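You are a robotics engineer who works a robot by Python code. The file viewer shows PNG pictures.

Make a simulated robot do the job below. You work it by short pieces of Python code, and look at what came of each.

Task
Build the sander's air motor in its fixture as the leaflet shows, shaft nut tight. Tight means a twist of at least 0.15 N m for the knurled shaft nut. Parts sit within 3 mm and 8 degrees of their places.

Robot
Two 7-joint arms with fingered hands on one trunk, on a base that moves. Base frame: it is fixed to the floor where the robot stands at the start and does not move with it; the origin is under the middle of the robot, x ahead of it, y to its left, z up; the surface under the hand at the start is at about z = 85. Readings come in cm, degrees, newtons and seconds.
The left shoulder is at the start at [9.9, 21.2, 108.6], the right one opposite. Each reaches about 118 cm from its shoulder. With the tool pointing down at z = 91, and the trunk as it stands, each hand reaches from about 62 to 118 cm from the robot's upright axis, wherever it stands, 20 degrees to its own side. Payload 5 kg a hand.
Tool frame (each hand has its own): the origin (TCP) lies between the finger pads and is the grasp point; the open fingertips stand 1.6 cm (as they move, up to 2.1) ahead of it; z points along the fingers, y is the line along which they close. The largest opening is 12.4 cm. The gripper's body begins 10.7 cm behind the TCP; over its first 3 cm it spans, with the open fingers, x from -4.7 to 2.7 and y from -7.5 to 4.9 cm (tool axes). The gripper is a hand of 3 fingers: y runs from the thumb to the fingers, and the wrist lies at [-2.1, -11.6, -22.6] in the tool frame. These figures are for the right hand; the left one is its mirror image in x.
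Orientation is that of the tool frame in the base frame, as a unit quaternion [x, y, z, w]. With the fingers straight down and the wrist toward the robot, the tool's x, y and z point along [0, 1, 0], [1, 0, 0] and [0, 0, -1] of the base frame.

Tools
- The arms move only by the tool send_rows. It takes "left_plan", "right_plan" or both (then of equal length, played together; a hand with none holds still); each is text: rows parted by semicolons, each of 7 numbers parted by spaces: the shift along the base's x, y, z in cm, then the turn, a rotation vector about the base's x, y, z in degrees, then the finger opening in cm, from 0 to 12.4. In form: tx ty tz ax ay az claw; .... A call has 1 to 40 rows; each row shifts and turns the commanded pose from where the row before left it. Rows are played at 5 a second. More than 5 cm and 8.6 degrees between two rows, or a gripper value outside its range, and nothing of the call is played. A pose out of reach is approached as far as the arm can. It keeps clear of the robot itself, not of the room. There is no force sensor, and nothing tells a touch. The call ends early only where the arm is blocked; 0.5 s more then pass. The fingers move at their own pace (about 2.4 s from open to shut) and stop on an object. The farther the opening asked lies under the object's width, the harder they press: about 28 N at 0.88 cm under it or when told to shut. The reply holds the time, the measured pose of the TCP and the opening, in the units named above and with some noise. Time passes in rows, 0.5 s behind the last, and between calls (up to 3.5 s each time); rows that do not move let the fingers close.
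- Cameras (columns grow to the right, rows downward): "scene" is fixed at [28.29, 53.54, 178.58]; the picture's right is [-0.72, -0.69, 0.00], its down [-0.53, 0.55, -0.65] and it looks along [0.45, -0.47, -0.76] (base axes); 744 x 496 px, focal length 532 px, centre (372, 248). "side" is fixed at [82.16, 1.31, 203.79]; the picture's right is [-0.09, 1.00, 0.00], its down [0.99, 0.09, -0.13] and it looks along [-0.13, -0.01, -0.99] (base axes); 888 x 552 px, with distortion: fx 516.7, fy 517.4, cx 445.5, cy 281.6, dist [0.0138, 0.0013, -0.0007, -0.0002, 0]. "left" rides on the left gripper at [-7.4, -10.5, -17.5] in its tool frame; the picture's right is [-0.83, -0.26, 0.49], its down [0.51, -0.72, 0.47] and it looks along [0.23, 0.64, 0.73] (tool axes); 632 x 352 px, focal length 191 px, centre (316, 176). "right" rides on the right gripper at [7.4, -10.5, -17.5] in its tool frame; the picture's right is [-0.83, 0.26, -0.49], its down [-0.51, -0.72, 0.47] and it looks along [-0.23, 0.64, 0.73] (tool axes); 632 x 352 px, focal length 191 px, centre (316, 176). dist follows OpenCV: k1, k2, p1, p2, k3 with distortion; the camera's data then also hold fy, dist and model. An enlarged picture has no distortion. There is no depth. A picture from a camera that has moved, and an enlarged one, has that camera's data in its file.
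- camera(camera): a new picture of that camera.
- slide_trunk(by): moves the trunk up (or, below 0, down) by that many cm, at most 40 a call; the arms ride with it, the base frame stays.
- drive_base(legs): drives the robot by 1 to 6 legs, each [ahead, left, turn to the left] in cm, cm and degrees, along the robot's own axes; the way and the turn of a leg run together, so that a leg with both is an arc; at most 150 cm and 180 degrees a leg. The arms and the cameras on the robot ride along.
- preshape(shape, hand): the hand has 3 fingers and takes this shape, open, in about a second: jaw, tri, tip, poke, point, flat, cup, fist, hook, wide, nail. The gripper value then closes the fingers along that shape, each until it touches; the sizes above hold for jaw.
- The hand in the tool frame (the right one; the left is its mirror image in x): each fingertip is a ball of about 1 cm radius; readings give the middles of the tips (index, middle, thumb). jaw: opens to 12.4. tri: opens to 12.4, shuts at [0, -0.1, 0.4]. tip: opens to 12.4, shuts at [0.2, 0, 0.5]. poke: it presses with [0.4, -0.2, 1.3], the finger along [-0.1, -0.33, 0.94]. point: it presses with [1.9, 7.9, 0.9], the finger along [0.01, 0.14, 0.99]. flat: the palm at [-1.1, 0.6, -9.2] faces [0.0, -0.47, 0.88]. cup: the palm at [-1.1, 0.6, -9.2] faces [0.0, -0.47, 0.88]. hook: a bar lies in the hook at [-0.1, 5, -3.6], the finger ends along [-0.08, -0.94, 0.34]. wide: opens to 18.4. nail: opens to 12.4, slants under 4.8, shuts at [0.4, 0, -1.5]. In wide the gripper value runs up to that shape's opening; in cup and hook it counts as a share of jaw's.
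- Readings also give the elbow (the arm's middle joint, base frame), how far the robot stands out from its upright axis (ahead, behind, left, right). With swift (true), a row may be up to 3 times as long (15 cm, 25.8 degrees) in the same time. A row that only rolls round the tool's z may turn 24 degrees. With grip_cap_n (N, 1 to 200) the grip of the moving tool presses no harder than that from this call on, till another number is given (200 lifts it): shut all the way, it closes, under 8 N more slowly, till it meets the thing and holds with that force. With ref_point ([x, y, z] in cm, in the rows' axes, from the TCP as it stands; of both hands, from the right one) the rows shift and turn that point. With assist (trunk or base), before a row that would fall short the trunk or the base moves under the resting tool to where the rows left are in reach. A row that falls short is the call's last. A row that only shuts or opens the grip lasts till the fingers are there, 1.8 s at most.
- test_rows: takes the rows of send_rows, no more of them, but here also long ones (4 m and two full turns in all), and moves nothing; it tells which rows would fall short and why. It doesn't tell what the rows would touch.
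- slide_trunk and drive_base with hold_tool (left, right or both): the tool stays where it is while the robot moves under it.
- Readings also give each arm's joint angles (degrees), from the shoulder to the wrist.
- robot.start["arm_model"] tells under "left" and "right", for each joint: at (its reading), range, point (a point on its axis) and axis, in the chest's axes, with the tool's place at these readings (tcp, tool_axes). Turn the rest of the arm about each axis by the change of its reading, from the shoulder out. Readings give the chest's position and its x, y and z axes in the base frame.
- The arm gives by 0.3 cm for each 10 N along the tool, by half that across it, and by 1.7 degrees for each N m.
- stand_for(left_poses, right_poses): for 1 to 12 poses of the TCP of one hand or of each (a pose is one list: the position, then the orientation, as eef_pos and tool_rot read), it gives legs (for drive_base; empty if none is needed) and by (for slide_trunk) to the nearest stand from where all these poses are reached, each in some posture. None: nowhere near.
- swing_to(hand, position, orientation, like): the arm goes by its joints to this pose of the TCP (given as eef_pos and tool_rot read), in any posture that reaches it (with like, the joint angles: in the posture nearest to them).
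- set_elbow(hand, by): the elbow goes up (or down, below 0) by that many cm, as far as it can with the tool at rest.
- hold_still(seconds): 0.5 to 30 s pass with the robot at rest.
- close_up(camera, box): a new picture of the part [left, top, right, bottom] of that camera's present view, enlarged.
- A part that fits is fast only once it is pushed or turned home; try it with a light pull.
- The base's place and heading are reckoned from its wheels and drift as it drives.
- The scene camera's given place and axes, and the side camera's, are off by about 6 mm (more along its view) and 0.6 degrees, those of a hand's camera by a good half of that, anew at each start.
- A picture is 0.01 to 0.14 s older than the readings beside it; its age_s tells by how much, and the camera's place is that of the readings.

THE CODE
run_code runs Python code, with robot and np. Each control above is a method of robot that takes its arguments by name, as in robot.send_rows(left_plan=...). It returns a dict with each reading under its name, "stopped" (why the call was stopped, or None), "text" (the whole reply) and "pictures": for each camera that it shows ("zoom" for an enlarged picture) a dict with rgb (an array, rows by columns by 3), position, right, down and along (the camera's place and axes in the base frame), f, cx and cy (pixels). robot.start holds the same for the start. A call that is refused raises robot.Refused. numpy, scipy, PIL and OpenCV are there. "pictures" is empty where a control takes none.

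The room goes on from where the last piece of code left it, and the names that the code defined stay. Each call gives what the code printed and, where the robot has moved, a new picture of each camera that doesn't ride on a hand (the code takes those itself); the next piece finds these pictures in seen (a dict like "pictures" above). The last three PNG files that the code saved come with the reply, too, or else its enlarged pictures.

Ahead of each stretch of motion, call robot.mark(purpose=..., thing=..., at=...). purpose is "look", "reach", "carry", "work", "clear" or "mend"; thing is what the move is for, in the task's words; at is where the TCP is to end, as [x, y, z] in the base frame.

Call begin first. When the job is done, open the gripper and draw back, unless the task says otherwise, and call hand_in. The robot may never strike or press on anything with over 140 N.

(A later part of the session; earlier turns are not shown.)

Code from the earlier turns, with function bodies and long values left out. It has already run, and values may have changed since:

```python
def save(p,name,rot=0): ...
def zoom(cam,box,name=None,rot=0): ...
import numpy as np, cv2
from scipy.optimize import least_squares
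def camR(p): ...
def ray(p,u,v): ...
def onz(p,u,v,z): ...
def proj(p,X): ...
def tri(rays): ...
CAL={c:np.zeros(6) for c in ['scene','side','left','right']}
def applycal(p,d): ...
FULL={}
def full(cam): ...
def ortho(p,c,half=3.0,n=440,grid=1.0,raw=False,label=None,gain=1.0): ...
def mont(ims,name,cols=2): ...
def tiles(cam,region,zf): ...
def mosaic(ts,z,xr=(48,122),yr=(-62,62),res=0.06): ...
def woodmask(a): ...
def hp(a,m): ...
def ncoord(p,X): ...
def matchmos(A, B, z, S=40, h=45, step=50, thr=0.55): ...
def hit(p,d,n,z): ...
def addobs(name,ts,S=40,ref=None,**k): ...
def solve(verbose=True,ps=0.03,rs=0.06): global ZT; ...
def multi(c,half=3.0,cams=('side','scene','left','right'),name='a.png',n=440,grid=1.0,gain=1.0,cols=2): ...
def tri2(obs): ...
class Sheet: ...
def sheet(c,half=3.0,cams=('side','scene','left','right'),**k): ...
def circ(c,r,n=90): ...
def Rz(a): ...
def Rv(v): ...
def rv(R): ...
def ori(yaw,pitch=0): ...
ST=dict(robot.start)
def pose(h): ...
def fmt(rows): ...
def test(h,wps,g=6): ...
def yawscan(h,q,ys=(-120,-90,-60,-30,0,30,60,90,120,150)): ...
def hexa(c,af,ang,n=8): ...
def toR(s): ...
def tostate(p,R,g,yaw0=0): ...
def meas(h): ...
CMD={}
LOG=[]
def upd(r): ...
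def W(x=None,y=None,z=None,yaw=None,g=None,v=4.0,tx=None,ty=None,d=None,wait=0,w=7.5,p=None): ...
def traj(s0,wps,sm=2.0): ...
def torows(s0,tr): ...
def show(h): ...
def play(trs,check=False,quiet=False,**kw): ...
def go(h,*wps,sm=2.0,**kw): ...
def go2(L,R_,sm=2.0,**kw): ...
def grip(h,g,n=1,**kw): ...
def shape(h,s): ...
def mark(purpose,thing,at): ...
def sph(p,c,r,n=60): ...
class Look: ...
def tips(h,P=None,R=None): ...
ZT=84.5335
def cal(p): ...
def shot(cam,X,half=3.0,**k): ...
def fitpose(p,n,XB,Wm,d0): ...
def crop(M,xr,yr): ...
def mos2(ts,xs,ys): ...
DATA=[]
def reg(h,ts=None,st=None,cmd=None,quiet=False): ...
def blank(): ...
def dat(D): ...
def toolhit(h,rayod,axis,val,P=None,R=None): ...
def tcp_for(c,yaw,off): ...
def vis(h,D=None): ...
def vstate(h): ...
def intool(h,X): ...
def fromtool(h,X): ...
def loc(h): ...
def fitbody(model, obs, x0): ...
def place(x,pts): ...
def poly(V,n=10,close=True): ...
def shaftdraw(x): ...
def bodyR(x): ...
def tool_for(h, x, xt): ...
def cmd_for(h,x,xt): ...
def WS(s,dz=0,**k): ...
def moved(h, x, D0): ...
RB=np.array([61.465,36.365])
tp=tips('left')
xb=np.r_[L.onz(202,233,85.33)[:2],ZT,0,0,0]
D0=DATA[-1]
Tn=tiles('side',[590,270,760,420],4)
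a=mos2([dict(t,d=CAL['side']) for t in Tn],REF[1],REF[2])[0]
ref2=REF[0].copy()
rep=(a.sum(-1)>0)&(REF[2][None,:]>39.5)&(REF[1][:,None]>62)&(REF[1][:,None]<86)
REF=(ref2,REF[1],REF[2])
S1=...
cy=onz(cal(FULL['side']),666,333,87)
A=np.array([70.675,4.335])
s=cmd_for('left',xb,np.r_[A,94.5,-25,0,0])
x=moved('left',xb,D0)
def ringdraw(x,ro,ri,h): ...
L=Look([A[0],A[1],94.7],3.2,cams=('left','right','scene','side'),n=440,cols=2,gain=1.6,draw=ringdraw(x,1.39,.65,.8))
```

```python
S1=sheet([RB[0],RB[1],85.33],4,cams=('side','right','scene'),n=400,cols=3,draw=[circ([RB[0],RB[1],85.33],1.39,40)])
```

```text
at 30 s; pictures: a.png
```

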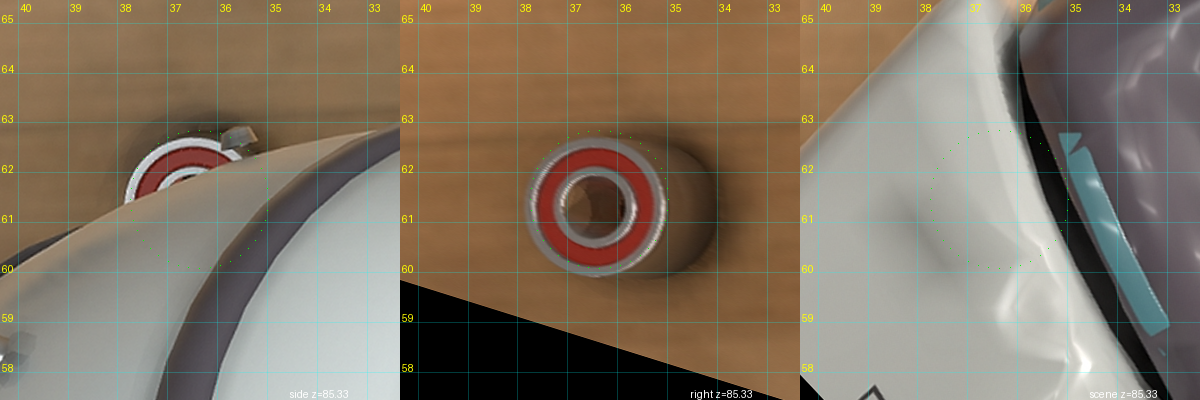

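```python
RB=np.array([61.31,36.44])
q=tcp_for(RB,-20,(-0.4,0.0))+[0.15,0]
mark('mend','red bearing',[q[0],q[1],85.3])
r=go('left',W(z=97.5,v=1.5),W(q[0],q[1],92,yaw=-20,tx=0,ty=0,g=6,v=4.5),check=True,grip_cap_n=200,quiet=True)
r=shape('left','nail')
r=go('left',W(z=88,g=3.8,v=1.0,wait=2))
loc('left')
tp=tips('left');print(tp)
L=Look([RB[0],RB[1],88],5.0,cams=('left','side','right'),n=440,cols=3,balls=[list(t)+[1.0] for t in tp],gain=1.6,draw=[circ([RB[0],RB[1],85.33],1.39,40)])
```

```text
left t 33.7 meas [ 61.77  36.66  92.08 -19.95   0.04  -0.25  12.1 ] err [ 0.17 -0.16  0.08  0.05  0.04 -0.25] tips [[-0.09, 6.92, 0.45], [1.32, -0.37, -5.29], [-0.04, -7.27, 0.23]]
left t 36.4 meas [ 61.59  36.81  88.01 -19.95   0.07  -0.09   3.78] err [-0.01 -0.01  0.01  0.05  0.07 -0.09] tips [[-0.37, 2.75, -1.39], [1.29, -0.48, -5.69], [-0.26, -3.05, -1.65]]
left n 186 vis [ 61.45  36.87  87.96 -19.86   0.08  -0.19] vis-cmd [-0.15  0.06 -0.04  0.14  0.08 -0.19] vis-read [-0.14  0.06 -0.05  0.09  0.01 -0.1 ]
[[64.046 35.522 89.403]
 [61.57  38.18  93.702]
 [58.632 37.604 89.656]]
at 36 s; pictures: scene, side, a.png
```

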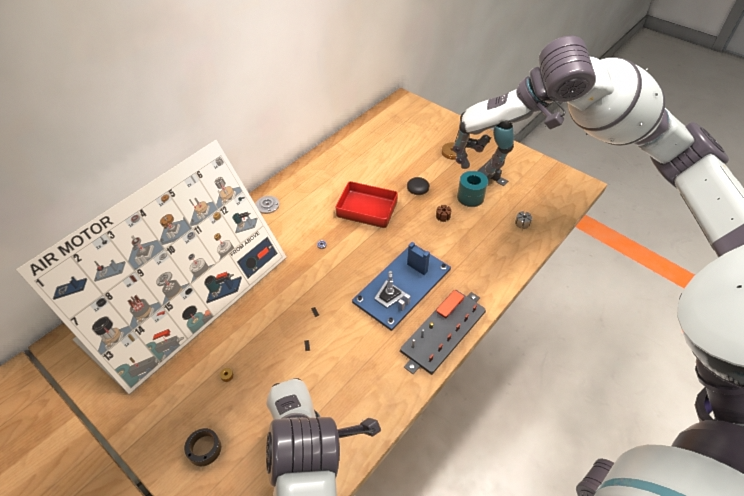

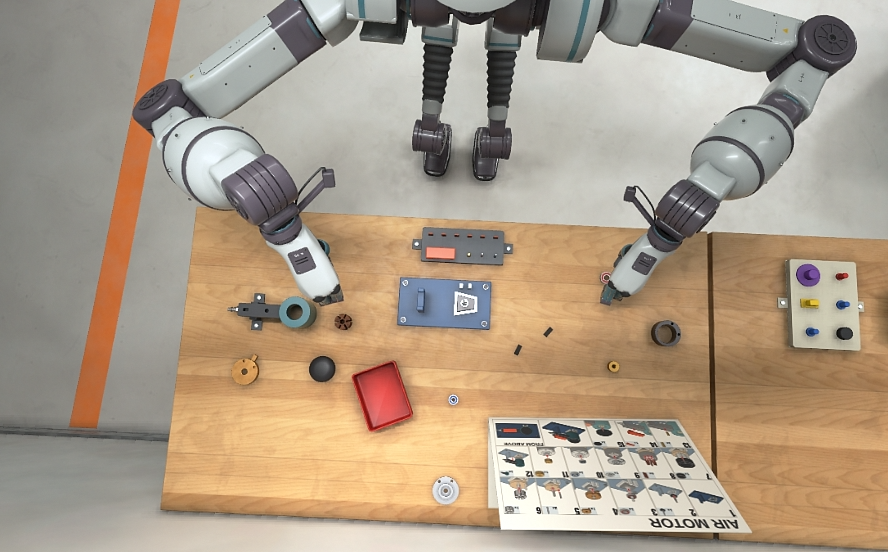

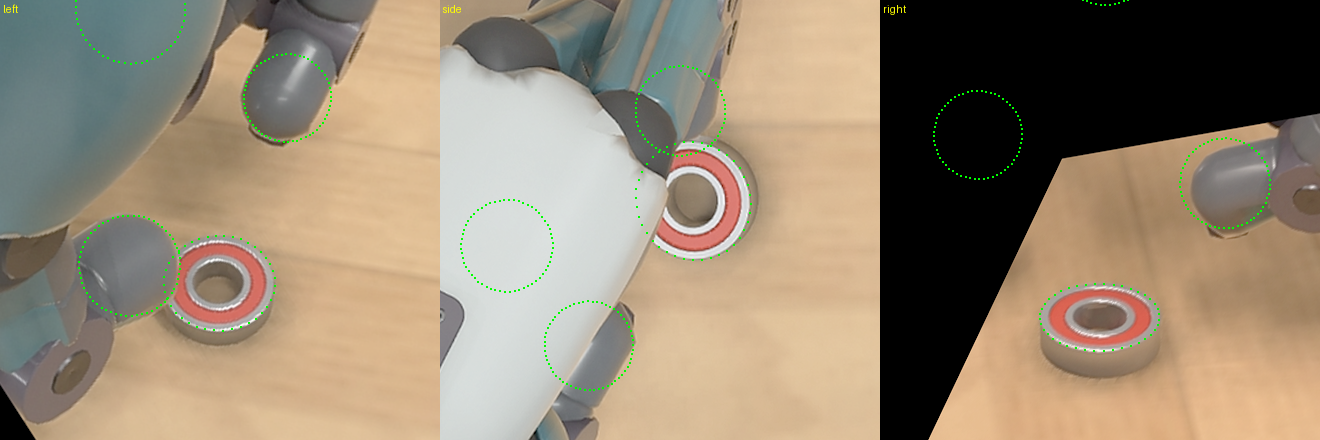

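```python
r=go('left',W(d=[-0.02,-0.11,-2.8],v=1.5),W(z=83.98,v=0.5))
loc('left')
tp=tips('left');print(tp)
L=Look([RB[0],RB[1],85.5],4.0,cams=('left','side','right'),n=440,cols=3,balls=[list(t)+[1.0] for t in tp],gain=1.6,draw=[circ([RB[0],RB[1],85.33],1.39,40)])
```

```text
left t 38.0 meas [ 61.75  36.77  84.31 -19.79  -0.15  -0.39   3.95] err [ 0.17  0.06  0.33  0.21 -0.15 -0.39] tips [[-0.4, 2.9, -1.56], [1.3, -0.38, -5.56], [-0.26, -3.05, -1.65]]
left n 160 vis [ 61.54  36.73  84.25 -19.87  -0.09  -0.42] vis-cmd [-0.04  0.03  0.27  0.13 -0.09 -0.42] vis-read [-0.21 -0.04 -0.06 -0.08  0.06 -0.04]
[[64.333 35.416 85.891]
 [61.795 38.136 89.867]
 [58.781 37.562 85.938]]
at 38 s; pictures: scene, side, a.png
```

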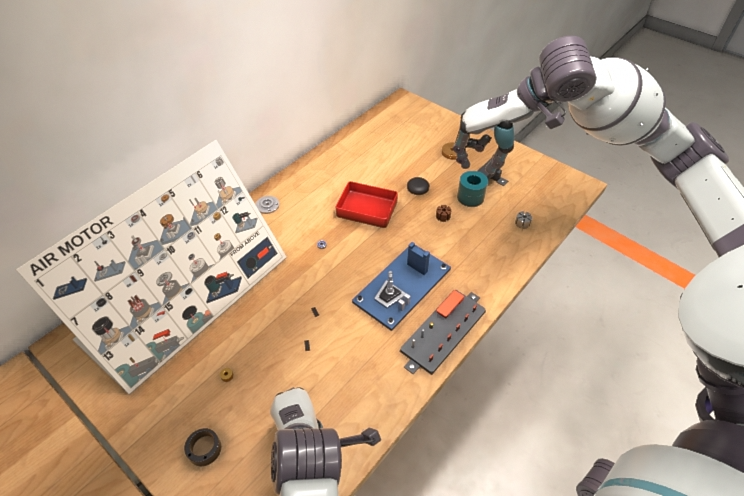

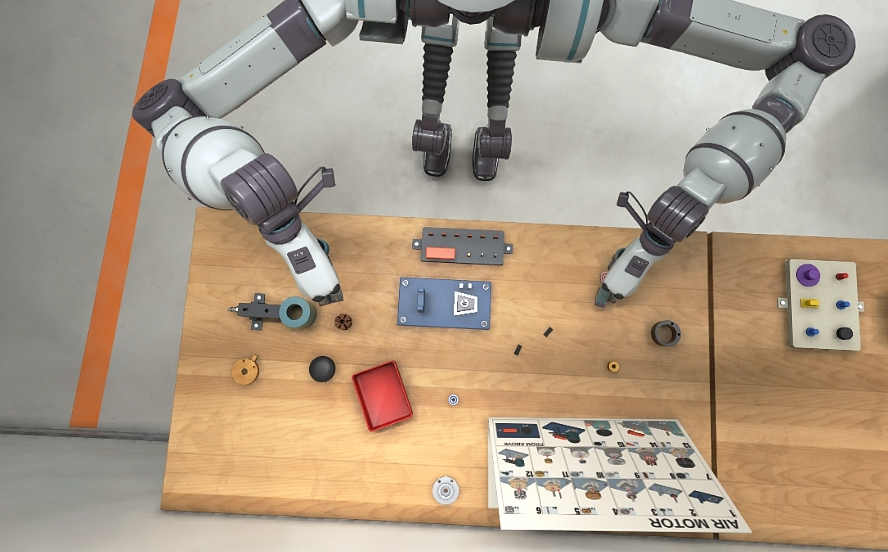

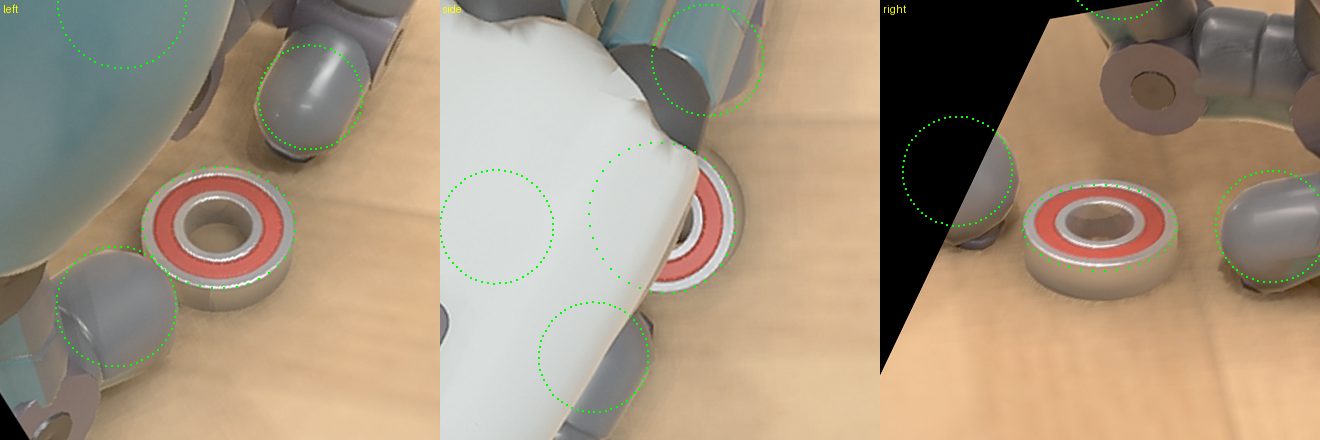

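```python
r=grip('left',0,grip_cap_n=5)
tp=tips('left')
L0=Look([RB[0],RB[1],85.5],3.0,cams=('left','right'),n=400,cols=2,name='b.png',gain=1.6)
r=go('left',W(z=86.0,v=0.8))
loc('left')
L=Look([RB[0],RB[1],87],3.0,cams=('left','right'),n=400,cols=2,gain=1.6)
```

```text
left t 38.7 meas [ 61.76  36.73  84.3  -19.79  -0.15  -0.39   3.29] err [ 0.18  0.02  0.32  0.21 -0.15 -0.39] tips [[-0.38, 2.42, -1.48], [1.3, -0.38, -5.56], [-0.33, -2.49, -1.64]]
left t 40.2 meas [ 61.52  36.66  85.94 -19.79  -0.09  -0.07   2.18] err [-0.06 -0.05 -0.06  0.21 -0.09 -0.07] tips [[-0.45, 2.01, -1.45], [1.29, -0.41, -6.84], [-0.18, -2.28, -1.7]]
left n 170 vis [ 61.51  36.79  85.87 -19.86   0.01  -0.09] vis-cmd [-0.07  0.09 -0.13  0.14  0.01 -0.09] vis-read [-0.01  0.13 -0.07 -0.07  0.11 -0.02]
at 40 s; pictures: scene, side, b.png, a.png
```

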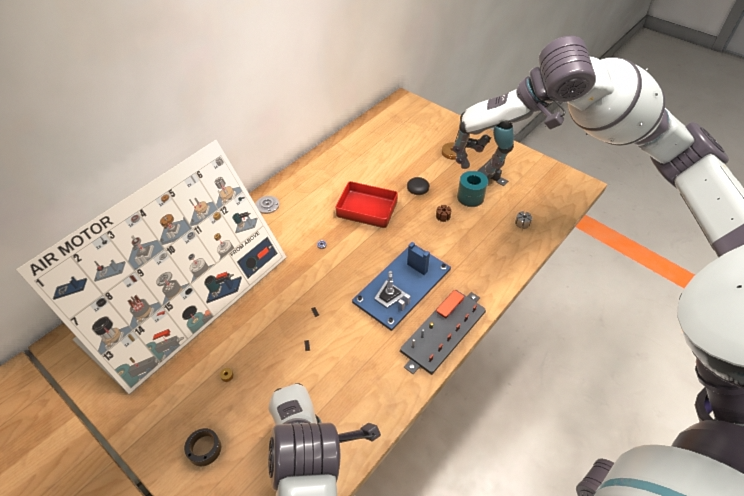

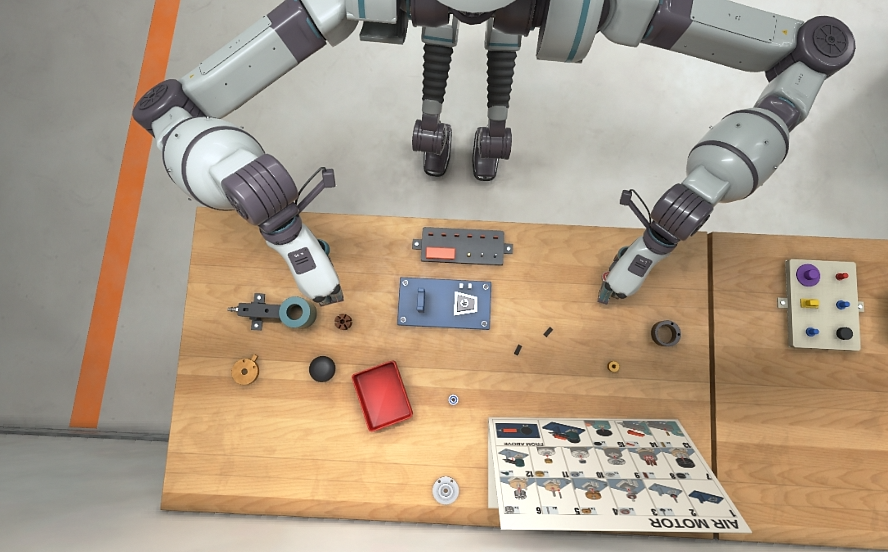

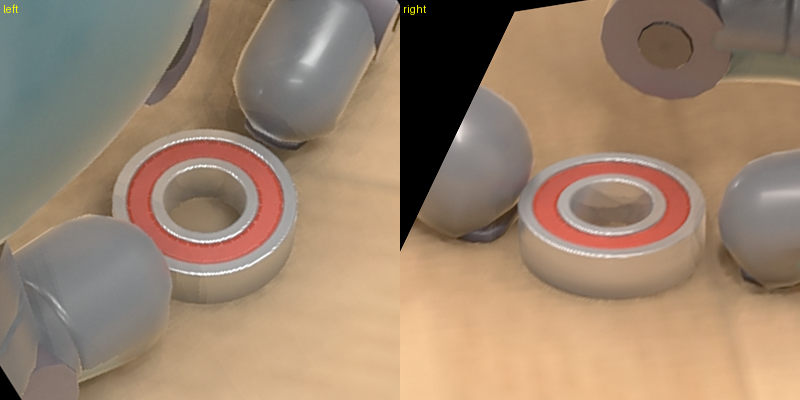

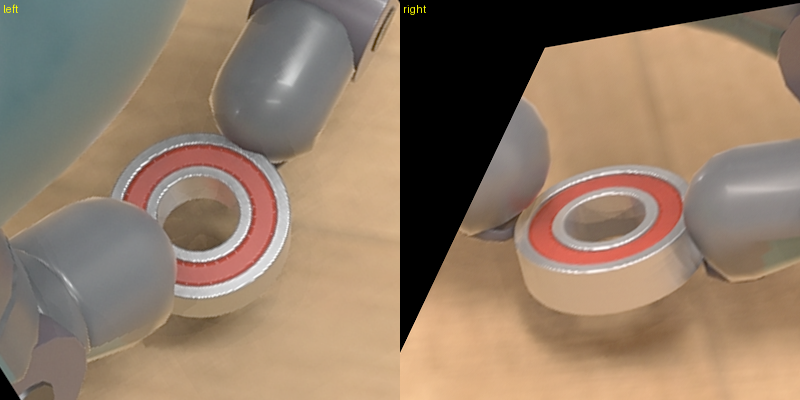

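```python
src='''
def edgefit(L,curves,x0,free=(0,1,2,4,5),steps=(14,8,5,3),views=None,chan=None,thr=4.,excl=None,prior=None,verbose=True):
    # curves: list of (points in body frame, tangents or None, view list or None)
    x=np.array(x0,float);free=list(free)
    G=[cv2.GaussianBlur(a.astype(np.float32) if chan is None else chan(a.astype(np.float32))[...,None].repeat(3,-1),(0,0),1.2) for a in L.ims]
    for S_ in steps:
        M=[]
        for k,V in enumerate(L.V):
            if views is not None and k not in views: continue
            for cv_ in curves:
                P,T=cv_[0],cv_[1]
                if len(cv_)>2 and cv_[2] is not None and k not in cv_[2]: continue
                uv=proj(V,place(x,P));t=proj(V,place(x,P+1e-3*T))-uv;t/=np.linalg.norm(t,axis=1)[:,None];nn=np.c_[-t[:,1],t[:,0]]
                ss=np.arange(-S_-1,S_+1.01,0.5);Q=(uv[:,None]+ss[None,:,None]*nn[:,None]-0.5).astype(np.float32)
                pr=cv2.remap(G[k],Q[...,0],Q[...,1],cv2.INTER_LINEAR,borderMode=cv2.BORDER_REPLICATE)
                g=np.linalg.norm(pr[:,4:]-pr[:,:-4],axis=-1)/2;sc=ss[2:-2];gw=g*np.exp(-0.5*(sc/(S_*0.9))**2);j=gw.argmax(1)
                for i in range(len(P)):
                    if not(0<j[i]<len(sc)-1) or g[i,j[i]]<thr: continue
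                    if excl and excl(k,*uv[i]): continue
                    a,b,c_=g[i,j[i]-1:j[i]+2]
                    if b<a or b<c_: continue
                    o=sc[j[i]]+0.25*(a-c_)/(a-2*b+c_-1e-9);M.append((k,P[i],nn[i],uv[i]+o*nn[i]))
        K=np.array([m[0] for m in M]);PP,NN,UU=[np.array([m[i] for m in M]) for i in(1,2,3)]
        def f(y):
            xx=x.copy();xx[free]=y;Xw=place(xx,PP);r=np.zeros(len(M))
            for k in set(K): m=K==k;r[m]=((proj(L.V[k],Xw[m])-UU[m])*NN[m]).sum(1)
            return r if prior is None else np.r_[r,prior(xx)]
        s=least_squares(f,x[free],loss='cauchy',f_scale=max(0.7,S_/5));x[free]=s.x
    r=s.fun[:len(M)]
    if verbose: print('fit',x.round(3),'inliers',{int(k):'%d/%d'%((abs(r[K==k])<1.2).sum(),(K==k).sum()) for k in set(K)})
    return x
def C_(c,r,n=72,a0=0,a1=360,views=None):
    a=np.radians(np.linspace(a0,a1,n,endpoint=False));return (np.c_[c[0]+r*np.cos(a),c[1]+r*np.sin(a),np.full(n,float(c[2]))],np.c_[-np.sin(a),np.cos(a),0*a],views)
def E_(a,b,n=14,views=None,m=0.08):
    a,b=np.array(a,float),np.array(b,float);t=np.linspace(m,1-m,n)[:,None];return (a+t*(b-a),np.repeat([(b-a)/np.linalg.norm(b-a)],n,0),views)
def cdraw(x,curves): return [place(x,c[0][::2]) for c in curves]
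def redness(a): return 2*(a[...,0]-a[...,1])
'''
open('h13.py','w').write(src); exec(src)
print(L.tri((199,212),(606,218)))
RBC=[C_([0,0,.8],1.19),C_([0,0,.8],0.81)]
X=L.tri((199,212),(606,218))[0]
x=edgefit(L,RBC,np.r_[X-[0,0,.8],0,-4,-10],chan=redness,steps=(20,14,8,5,3))
L.plot(draw=cdraw(x,RBC+[C_([0,0,0],1.39)]))
print(intool('left',place(x,[0,0,.8])))
```

```text
(array([61.39 , 36.473, 86.618]), array([0.029, 0.029]))
fit [ 61.506  36.459  85.822   0.     -0.526 -11.393] inliers {0: '70/71', 1: '25/34'}
[[-0.361 -0.036 -0.733]]
at 40 s; pictures: a.png
```

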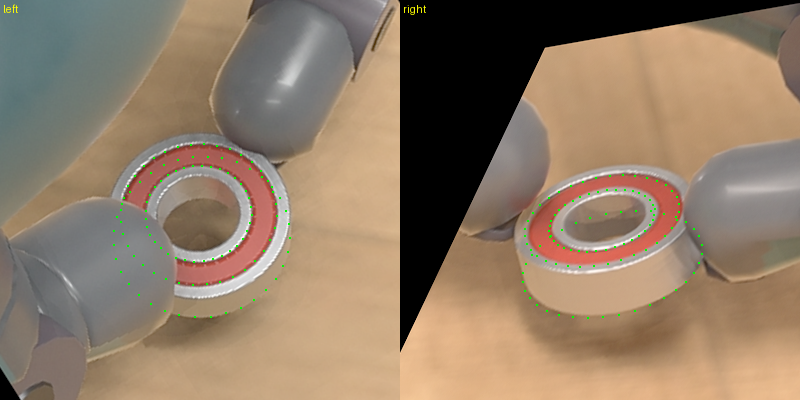

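```python
xb=x.copy();D0=[d for d in DATA if d['h']=='left'][-1]
s=cmd_for('left',xb,np.r_[A,94.6,-25,0,0]);print(s)
mark('carry','red bearing',s-[0,0,7,0,0,0,0])
m=CMD['left']+0.65*(s-CMD['left'])
r=go('left',W(d=[1,-3,3],v=1.5),W(m[0],m[1],s[2]+0.5,yaw=m[3],tx=m[4],ty=m[5],v=3),WS(s,1.0,v=2.5),WS(s,v=0.6),sm=3,check=True)
loc('left');loc('right');x=moved('left',xb,D0);print(x)
L=Look([A[0],A[1],94.7],3.2,cams=('left','right'),n=480,cols=2,gain=1.6,draw=cdraw(x,RBC))
```

```text
[ 70.897   4.546  94.78  -45.002   5.253  10.106   0.   ]
left t 44.3 meas [ 71.01   4.69  94.89 -44.96   5.29  10.02   2.15] err [ 0.11  0.14  0.11  0.04  0.04 -0.08] tips [[-0.5, 1.88, -1.5], [1.31, -0.38, -6.93], [-0.18, -2.28, -1.7]]
left n 188 vis [ 70.98   4.58  94.8  -44.97   5.25   9.94] vis-cmd [ 0.08  0.03  0.02  0.03  0.   -0.16] vis-read [-0.03 -0.11 -0.09 -0.01 -0.04 -0.08]
right n 194 vis [ 70.05 -21.82 106.24  25.1    0.16  -0.08] vis-cmd [ 0.05  0.18  0.24  0.1   0.16 -0.08] vis-read [ 0.01 -0.04  0.08 -0.06  0.13  0.08]
[ 70.83    4.278  94.749 -25.115  -0.033  -0.062]
at 44 s; pictures: scene, side, a.png
```

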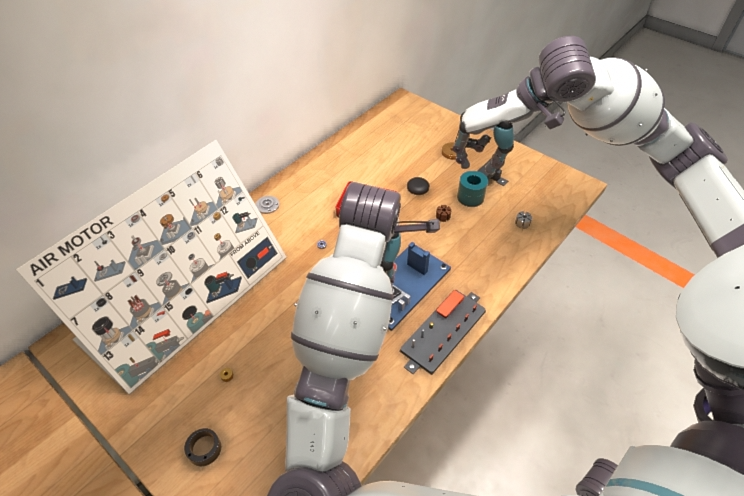

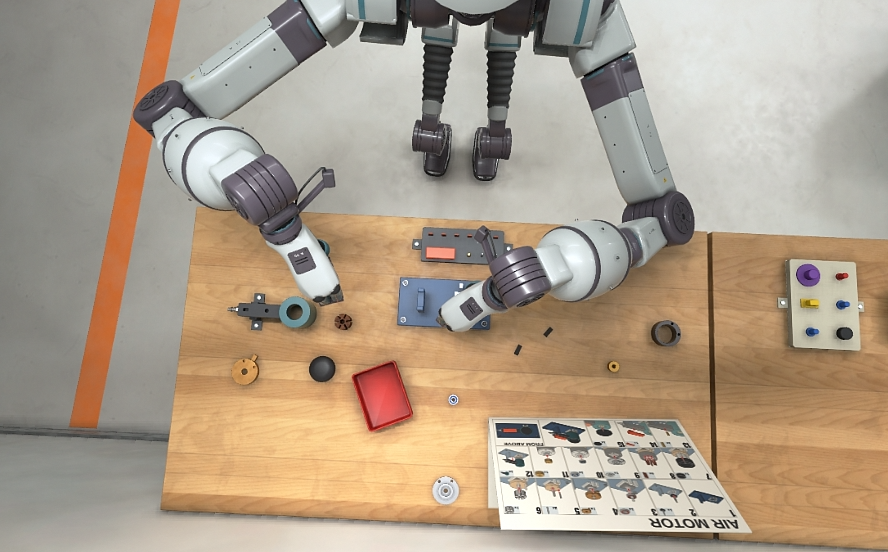

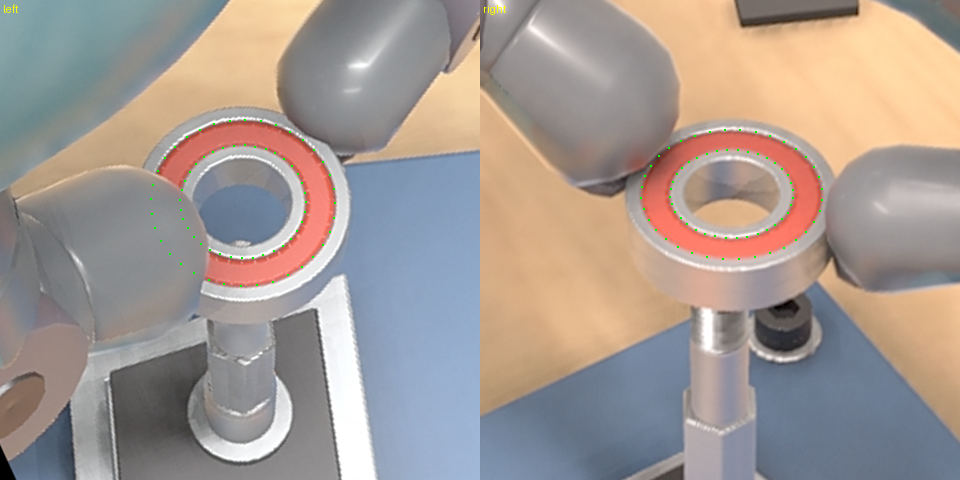

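```python
x=edgefit(L,RBC,x,chan=redness,steps=(8,5,3));xb=x.copy();D0=[d for d in DATA if d['h']=='left'][-1]
s=cmd_for('left',x,np.r_[A,94.3,x[3],x[4],x[5]]);print(s)
r=go('left',WS(s,v=0.3),WS(s,-2.7,v=0.7))
loc('left');x=moved('left',xb,D0);print(x)
L=Look([A[0],A[1],92],3.2,cams=('left','right'),n=480,cols=2,gain=1.6,name=None)
x=edgefit(L,RBC,x,chan=redness,steps=(8,5,3));L.plot(draw=cdraw(x,RBC))
```

```text
fit [ 70.828   4.283  94.739 -25.115  -0.432   0.022] inliers {0: '77/77', 1: '57/60'}
[ 70.744   4.598  94.341 -45.002   5.253  10.106   0.   ]
left t 46.3 meas [ 70.87   4.7   91.81 -45.01   5.23   9.86   2.15] err [ 0.13  0.1   0.17 -0.01 -0.03 -0.24] tips [[-0.5, 1.88, -1.5], [1.31, -0.38, -6.93], [-0.18, -2.28, -1.7]]
left n 157 vis [ 70.89   4.67  91.57 -44.98   5.23   9.92] vis-cmd [ 0.15  0.07 -0.07  0.02 -0.03 -0.18] vis-read [ 0.02 -0.03 -0.24  0.03 -0.    0.06]
[ 70.739   4.378  91.504 -25.12   -0.46    0.   ]
fit [ 70.737   4.376  91.5   -25.12   -0.477   0.041] inliers {0: '74/74', 1: '57/58'}
at 46 s; pictures: scene, side, a.png
```

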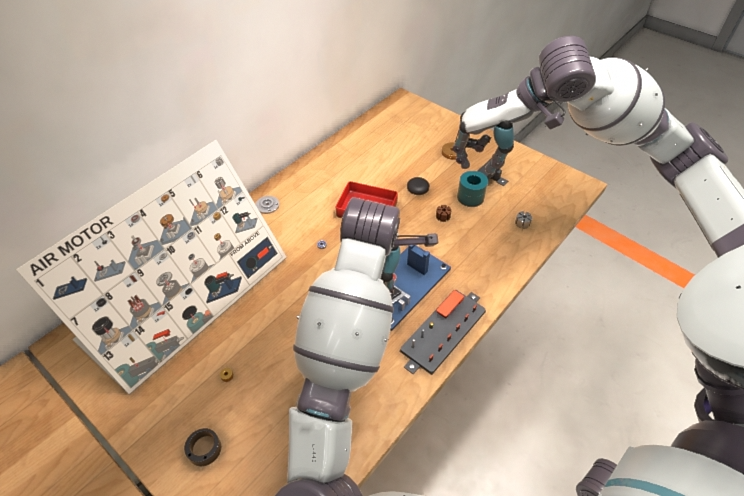

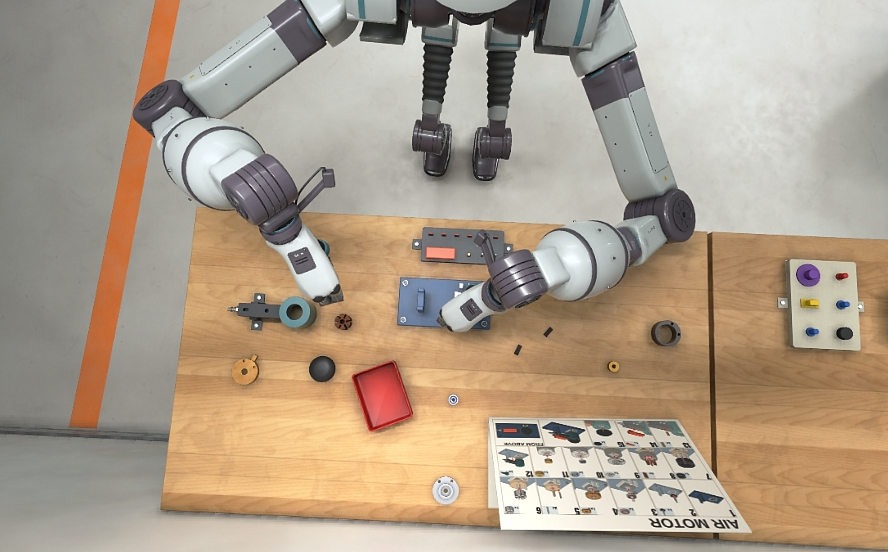

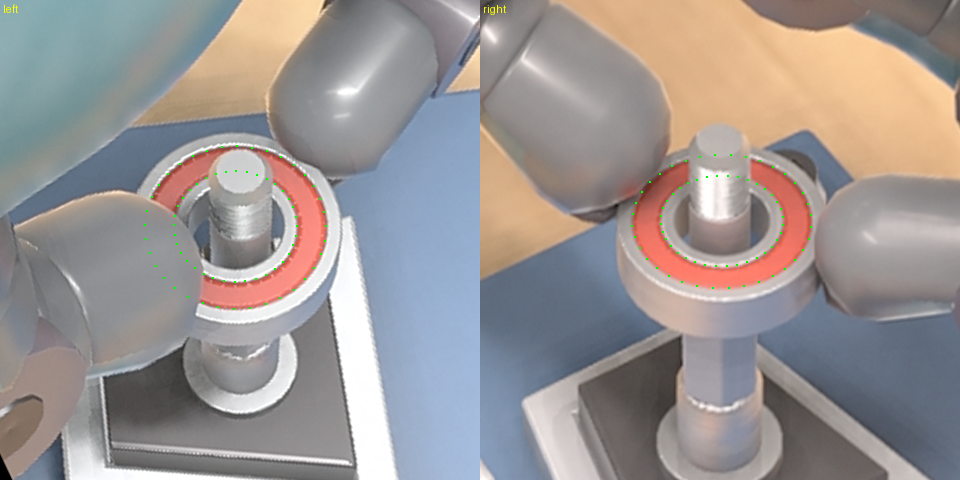

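```python
def last(h): return [d for d in DATA if d['h']==h][-1]
xb=x.copy();D0=last('left')
s=cmd_for('left',x,np.r_[A,91.4,x[3],x[4],x[5]])
r=go('left',WS(s,v=0.15),WS(s,-0.6,v=0.3),WS(s,-2.25,v=0.6))
loc('left');x=moved('left',xb,D0);print(x)
L=Look([A[0],A[1],90.3],4,cams=('left','right'),n=480,cols=2,gain=1.6,name=None)
x=edgefit(L,RBC,x,chan=redness,steps=(8,5,3));L.plot(draw=cdraw(x,RBC))
```

```text
STOPPED: stopped in row 8 (left hand): the arm was blocked; the commanded pose is now the measured one
t: 49.0
left_eef_pos: [70.94, 4.64, 90.33]
left_tool_rot: [0.92, 0.381, -0.056, -0.077]
left_gripper_width: 2.1
left_shape: nail
left_fingertips: [[-0.5, 1.88, -1.5], [1.31, -0.38, -6.93], [-0.29, -2.29, -1.72]]
left_joint angles: [101.8, 34.4, -51.1, 109.1, 70.9, -92.9, 18.6]
left_elbow: [48.14, 45.67, 94.1]
right_eef_pos: [69.99, -21.81, 106.22]
right_tool_rot: [0.536, 0.844, 0.001, 0.001]
right_gripper_width: 3.07
right_shape: tip
right_fingertips: [[0.18, 2.52, 0.56], [-1.3, -0.35, -5.66], [-0.02, -2.65, 0.43]]
right_joint angles: [110.0, 53.5, -42.2, 116.2, -103.7, 93.4, -151.4]
right_elb
Traceback (most recent call last):
  File "code47", line 5, in <module>
    r=go('left',WS(s,v=0.15),WS(s,-0.6,v=0.3),WS(s,-2.25,v=0.6))
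RuntimeError: stopped
at 49 s; pictures: scene, side
```

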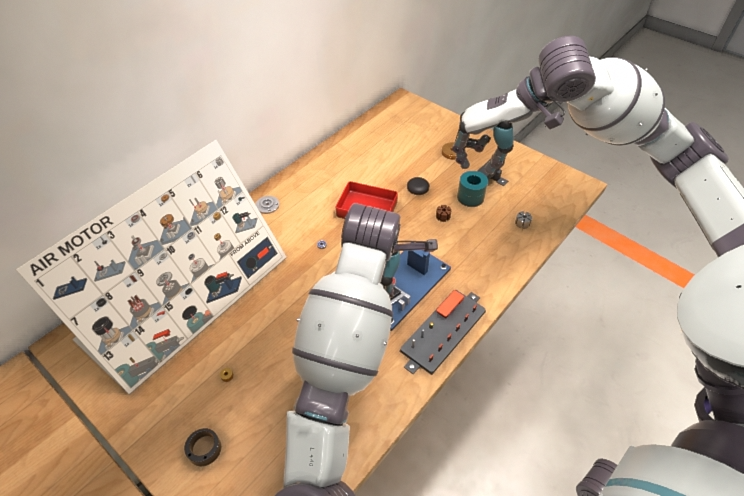

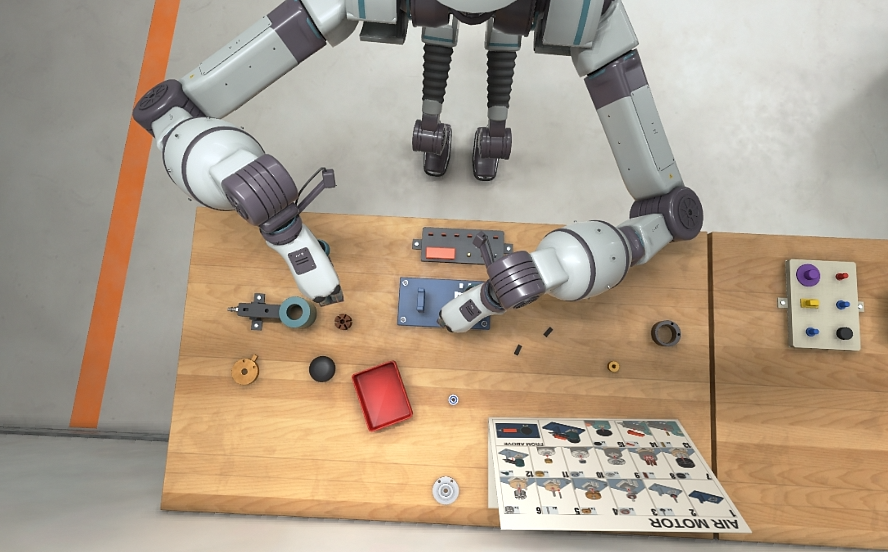

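```python
print(LOG[-1]['text'][600:])
loc('left');x=moved('left',xb,D0);print(x)
L=Look([A[0],A[1],91.5],7,cams=('left','right'),n=560,cols=2,gain=1.6,draw=cdraw(x,RBC))
```

```text
ow: [39.98, -58.27, 102.91]
left joints allow a turn about the tool's z of: [180.0, -170.0]
trunk travel left (down, up): [-27.7, 28.7]
robot x, y, heading: [-0.07, -0.03, 0.5]
stands out: [78.3, 29.7, 55.1, 67.8]
chest position: [8.33, 0.09, 109.98]
chest axes: [[0.8084, -0.0001, -0.5887], [0.0002, 1.0, 0.0001], [0.5887, -0.0002, 0.8084]]
stopped in row 8 (left hand): the arm was blocked; the commanded pose is now the measured one
left n 153 vis [ 71.06   4.64  90.13 -44.96   5.47   9.46] vis-cmd [ 0.12  0.   -0.2   0.05 -0.23  0.15] vis-read [ 0.12  0.   -0.2   0.05 -0.23  0.15]
[ 70.903   4.346  90.063 -25.143  -0.233  -0.419]
at 49 s; pictures: a.png
```

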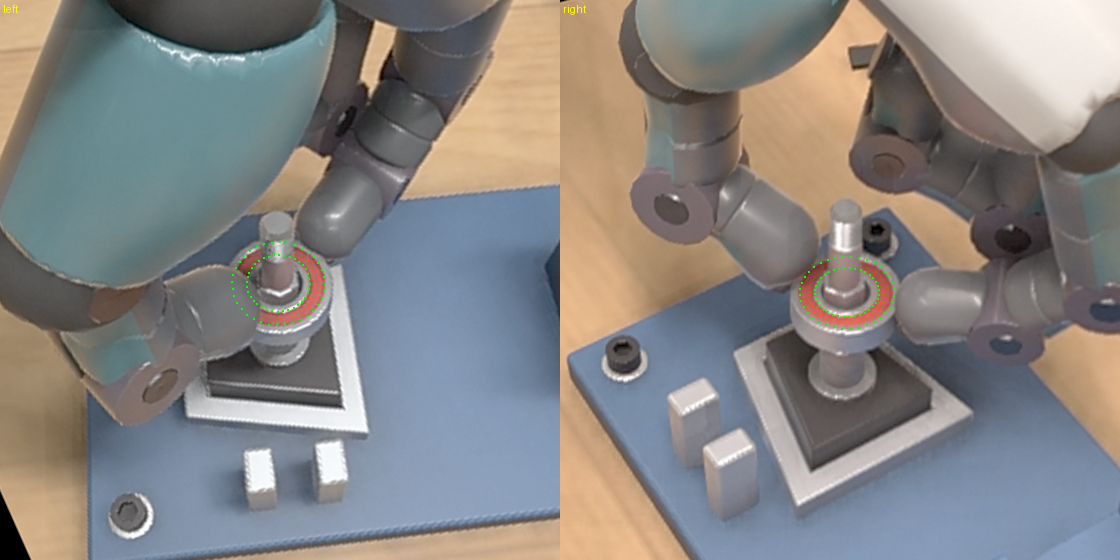

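```python
for l in LOG: print(l['t'],l['left_elbow'],l['left_eef_pos'],l['right_elbow'],l['chest position'])
e=np.array(ST['left_elbow'])
L2=Look(e,16,cams=('scene','side'),n=480,gain=1.2,balls=[list(e)+[7]],draw=[poly([[50.2,25,ZT],[48.2,65,ZT]],40,False)])
```

```text
0.9 [42.0, 56.23, 101.79] [71.0, 32.96, 114.05] [31.98, -63.44, 102.71] [8.35, 0.07, 109.83]
3.2 [41.8, 56.2, 101.55] [70.99, 32.95, 114.06] [38.72, -57.85, 98.32] [8.22, 0.19, 109.83]
4.8 [41.8, 56.2, 101.55] [71.0, 32.96, 114.06] [36.38, -59.05, 95.29] [8.23, 0.18, 109.82]
7.5 [41.8, 56.2, 101.55] [71.0, 32.96, 114.05] [33.97, -60.6, 95.92] [8.23, 0.19, 109.82]
9.2 [41.8, 56.2, 101.55] [71.01, 32.96, 114.05] [33.97, -60.6, 95.92] [8.24, 0.19, 109.82]
12.7 [41.8, 56.2, 101.55] [71.02, 32.96, 114.04] [52.02, -40.69, 96.16] [8.25, 0.19, 109.82]
14.1 [41.8, 56.2, 101.55] [71.02, 32.97, 114.04] [51.43, -41.87, 96.32] [8.25, 0.19, 109.82]
15.4 [41.8, 56.2, 101.55] [71.02, 32.97, 114.04] [51.23, -42.37, 96.07] [8.24, 0.19, 109.85]
16.9 [41.8, 56.2, 101.55] [70.99, 32.96, 114.06] [50.76, -42.28, 95.25] [8.22, 0.19, 109.86]
18.6 [41.8, 56.2, 101.55] [71.0, 32.96, 114.05] [50.93, -42.48, 95.08] [8.23, 0.19, 109.85]
19.5 [41.8, 56.2, 101.55] [71.0, 32.96, 114.05] [50.93, -42.48, 95.08] [8.23, 0.19, 109.85]
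22.4 [16.63, 68.43, 104.84] [61.45, 36.37, 90.57] [39.83, -58.36, 102.59] [8.34, -0.03, 109.87]
24.1 [16.01, 68.45, 104.94] [61.25, 36.52, 86.68] [39.81, -58.15, 102.75] [8.21, -0.11, 109.78]
25.0 [15.61, 68.57, 105.1] [61.39, 36.47, 86.53] [39.81, -58.15, 102.75] [8.26, -0.08, 109.76]
25.8 [15.68, 68.42, 105.11] [61.2, 36.49, 86.65] [39.81, -58.15, 102.75] [8.21, -0.08, 109.77]
29.7 [47.97, 46.93, 94.44] [70.66, 4.29, 96.5] [39.81, -58.15, 102.75] [8.36, -0.09, 109.96]
32.6 [17.17, 68.29, 104.57] [61.76, 36.67, 92.08] [39.87, -58.29, 102.83] [8.22, 0.08, 110.03]
33.7 [16.65, 68.45, 104.37] [61.77, 36.66, 92.08] [39.87, -58.29, 102.83] [8.22, 0.08, 110.04]
36.4 [15.95, 68.7, 105.31] [61.59, 36.81, 88.01] [39.87, -58.29, 102.83] [8.22, 0.08, 110.04]
38.0 [15.66, 68.59, 104.86] [61.75, 36.77, 84.31] [39.87, -58.29, 102.83] [8.18, 0.02, 109.99]
38.7 [15.66, 68.59, 104.86] [61.76, 36.73, 84.3] [39.87, -58.29, 102.83] [8.2, 0.03, 109.98]
40.2 [15.7, 68.6, 104.93] [61.52, 36.66, 85.94] [39.87, -58.29, 102.83] [8.3, 0.06, 109.97]
44.3 [49.85, 43.86, 94.43] [71.01, 4.69, 94.89] [40.22, -58.21, 102.94] [8.27, -0.02, 109.7]
46.3 [48.48, 44.82, 93.21] [70.87, 4.7, 91.81] [39.76, -58.37, 102.9] [8.36, 0.06, 109.83]
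49.0 [48.14, 45.67, 94.1] [70.94, 4.64, 90.33] [39.98, -58.27, 102.91] [8.33, 0.09, 109.98]
at 49 s; pictures: a.png
```

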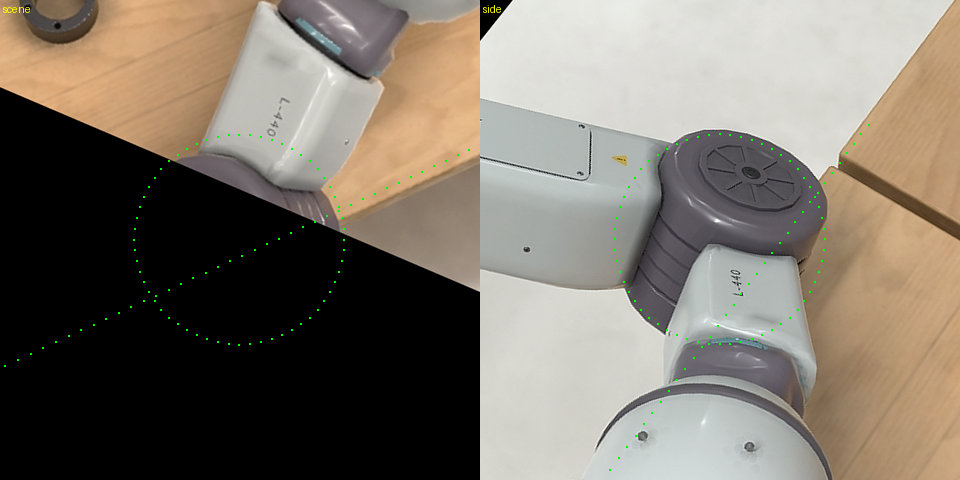

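```python
src='''
AM=robot.start['arm_model']
def fk(h,q,st=None):
    st=st or ST;m=AM[h];R=np.eye(3);t=np.zeros(3);pts=[];axs=[]
    for i in range(7):
        a=np.array(m['axis'][i]);a=a/np.linalg.norm(a);p=np.array(m['point'][i]);pts.append(R@p+t);axs.append(R@a)
        Q=Rv(a*(q[i]-m['at'][i]));t=t+R@(p-Q@p);R=R@Q
    C=np.array(st['chest axes']).T;c=np.array(st['chest position'])
    return c+C@(R@np.array(m['tcp'])+t),C@R@np.array(m['tool_axes']).T,c+np.array(pts)@C.T,np.array(axs)@C.T
'''
open('h14.py','w').write(src); exec(src)
for l in [LOG[0]]+LOG[-10:-9]+LOG[-3:]:
    P,R,pts,axs=fk('left',l['left_joint angles'],l);print(l['t'],l['left_joint angles'],P,l['left_eef_pos'],'elbow',pts[3],axs[3],'sh',pts[1],'wr',pts[5])
blank()
```

```text
0.9 [108.4, 48.9, -25.6, 110.2, 62.7, -115.2, 35.6] [ 71.09   33.074 114.015] [71.0, 32.96, 114.05] elbow [ 42.015  56.27  101.783] [ 0.515 -0.593 -0.619] sh [  9.965  21.24  108.65 ] wr [ 59.554  35.194 136.587]
29.7 [101.5, 35.3, -44.9, 115.0, 67.8, -90.5, 19.6] [70.887  4.202 96.585] [70.66, 4.29, 96.5] elbow [47.853 46.658 94.204] [ 0.078 -0.578 -0.812] sh [  9.975  21.08  108.781] wr [ 64.088  13.822 119.13 ]
44.3 [103.4, 31.6, -46.3, 107.9, 72.4, -98.9, 18.8] [70.87   4.635 94.791] [71.01, 4.69, 94.89] elbow [49.655 44.009 94.476] [ 0.053 -0.588 -0.807] sh [  9.884  21.15  108.518] wr [ 68.292  12.13  118.961]
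46.3 [100.9, 32.8, -47.6, 108.8, 70.8, -96.2, 18.3] [70.959  4.84  91.677] [70.87, 4.7, 91.81] elbow [48.675 44.919 93.072] [ 0.015 -0.567 -0.824] sh [  9.975  21.23  108.65 ] wr [ 68.34   12.383 115.829]
49.0 [101.8, 34.4, -51.1, 109.1, 70.9, -92.9, 18.6] [71.113  4.761 90.384] [70.94, 4.64, 90.33] elbow [48.307 45.979 93.991] [ 0.004 -0.518 -0.855] sh [  9.951  21.26  108.805] wr [ 68.251  12.174 114.55 ]
at 49 s; pictures: z.png
```

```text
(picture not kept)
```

```python
mark('mend','red bearing',CMD['left'])
r=upd(robot.set_elbow(hand='left',by=9));show('left');print(ST['left_elbow'],ST['left_joint angles'])
loc('left');x=moved('left',xb,D0);print(x)
L=Look([A[0],A[1],90.3],4,cams=('left','right'),n=480,cols=2,gain=1.6,name=None)
x=edgefit(L,RBC,x,chan=redness,steps=(14,8,5,3));L.plot(draw=cdraw(x,RBC))
```

```text
left t 50.4 meas [ 70.95   4.66  90.31 -44.96   5.71   9.33   2.1 ] err [ 0.01  0.02 -0.02  0.04  0.    0.01] tips [[-0.5, 1.88, -1.5], [1.31, -0.38, -6.93], [-0.29, -2.29, -1.72]]
[47.71, 49.61, 101.55] [113.7, 40.1, -67.3, 109.0, 78.4, -81.4, 21.8]
left n 156 vis [ 71.     4.62  90.16 -44.96   5.61   9.49] vis-cmd [ 0.06 -0.02 -0.17  0.05 -0.1   0.17] vis-read [ 0.05 -0.04 -0.15  0.   -0.1   0.16]
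[ 70.849   4.325  90.09  -25.155  -0.096  -0.391]
fit [ 70.778   4.307  90.114 -25.155  -2.117   2.083] inliers {0: '56/57', 1: '77/77'}
at 50 s; pictures: scene, side, a.png
```

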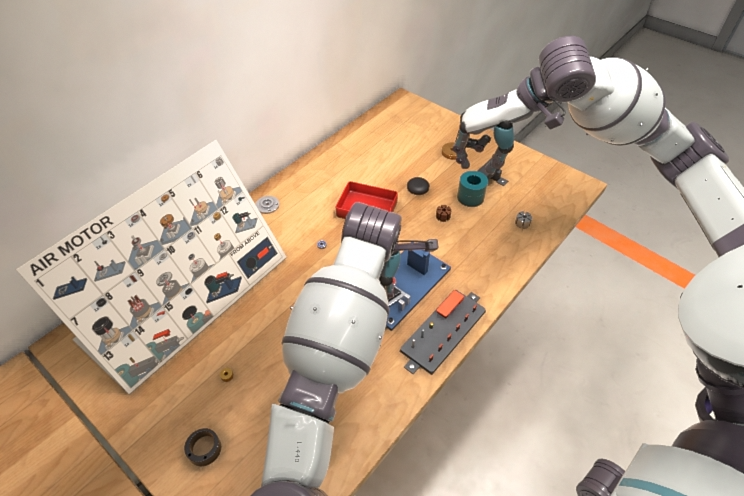

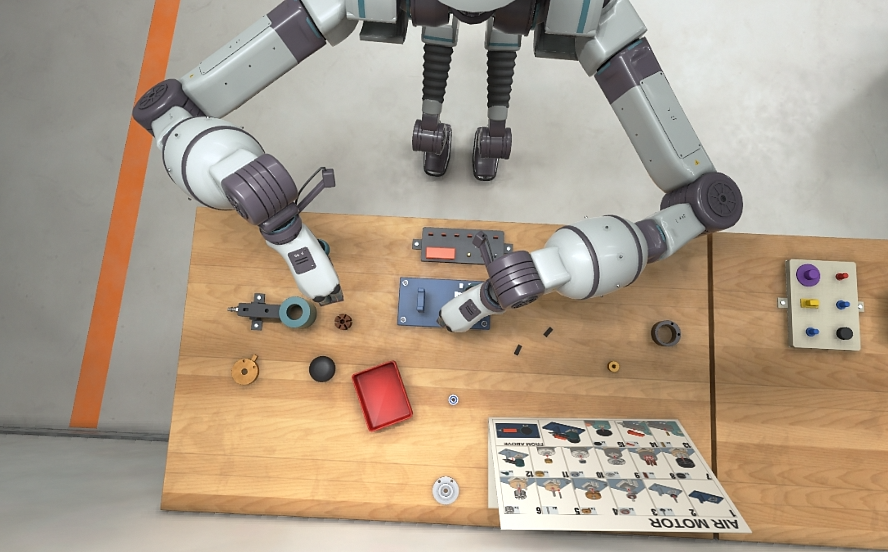

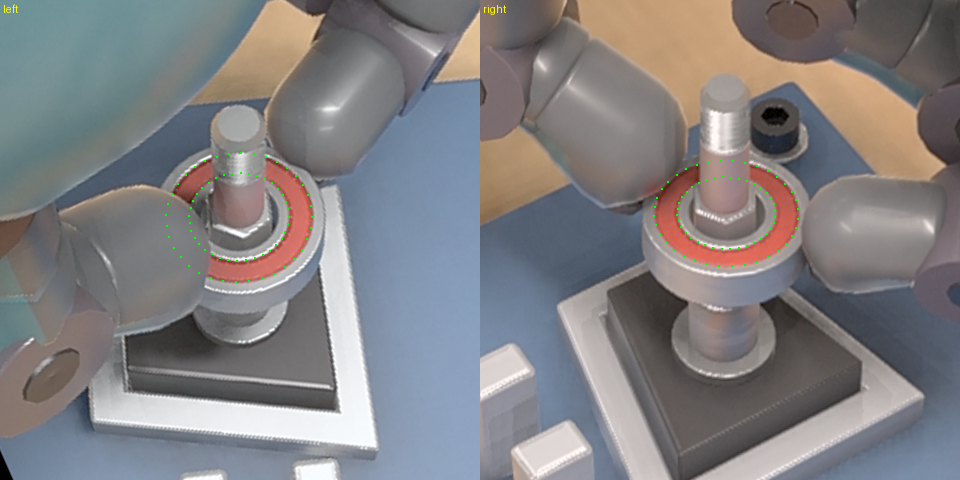

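```python
X,e=L.tri((239,124),(725,89));print(X,e, L.tri((240,303),(724,338)))
A=X[:2].copy()
xb=x.copy();D0=last('left')
s=cmd_for('left',x,np.r_[A+[-0.03,0],90.0,x[3],-0.5,0.5]);print(s-CMD['left'])
mark('carry','red bearing',s-[0,0,2.4,0,0,0,0])
r=go('left',WS(s,v=0.2,w=1.5),WS(s,-1.0,v=0.5),WS(s,-1.4,v=0.25),WS(s,-2.35,v=0.45))
print(ST['left_elbow'])
loc('left');x=moved('left',xb,D0);print(x)
L=Look([A[0],A[1],89],4,cams=('left','right'),n=480,cols=2,gain=1.6,name=None)
x=edgefit(L,RBC,x,chan=redness,steps=(14,8,5,3));L.plot(draw=cdraw(x,RBC))
```

```text
[70.776  4.336 93.923] [0.003 0.003] (array([70.721,  4.327, 87.535]), array([0.045, 0.045]))
[-0.033  0.027 -0.099  0.212  1.595 -1.567  0.   ]
left t 52.7 meas [ 70.92   4.7   87.82 -44.75   7.07   7.8    2.04] err [ 0.01  0.03 -0.06  0.04 -0.23  0.05] tips [[-0.53, 1.98, -1.4], [1.31, -0.38, -6.93], [-0.18, -2.1, -1.67]]
[47.96, 49.25, 100.63]
left n 120 vis [ 70.96   4.61  87.7  -44.73   7.     7.84] vis-cmd [ 0.05 -0.06 -0.18  0.07 -0.3   0.09] vis-read [ 0.04 -0.09 -0.12  0.02 -0.07  0.04]
[ 70.736   4.294  87.643 -25.126  -0.702   0.414]
fit [ 70.728   4.3    87.655 -25.126   0.097   2.388] inliers {0: '50/51', 1: '60/60'}
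at 53 s; pictures: scene, side, a.png
```

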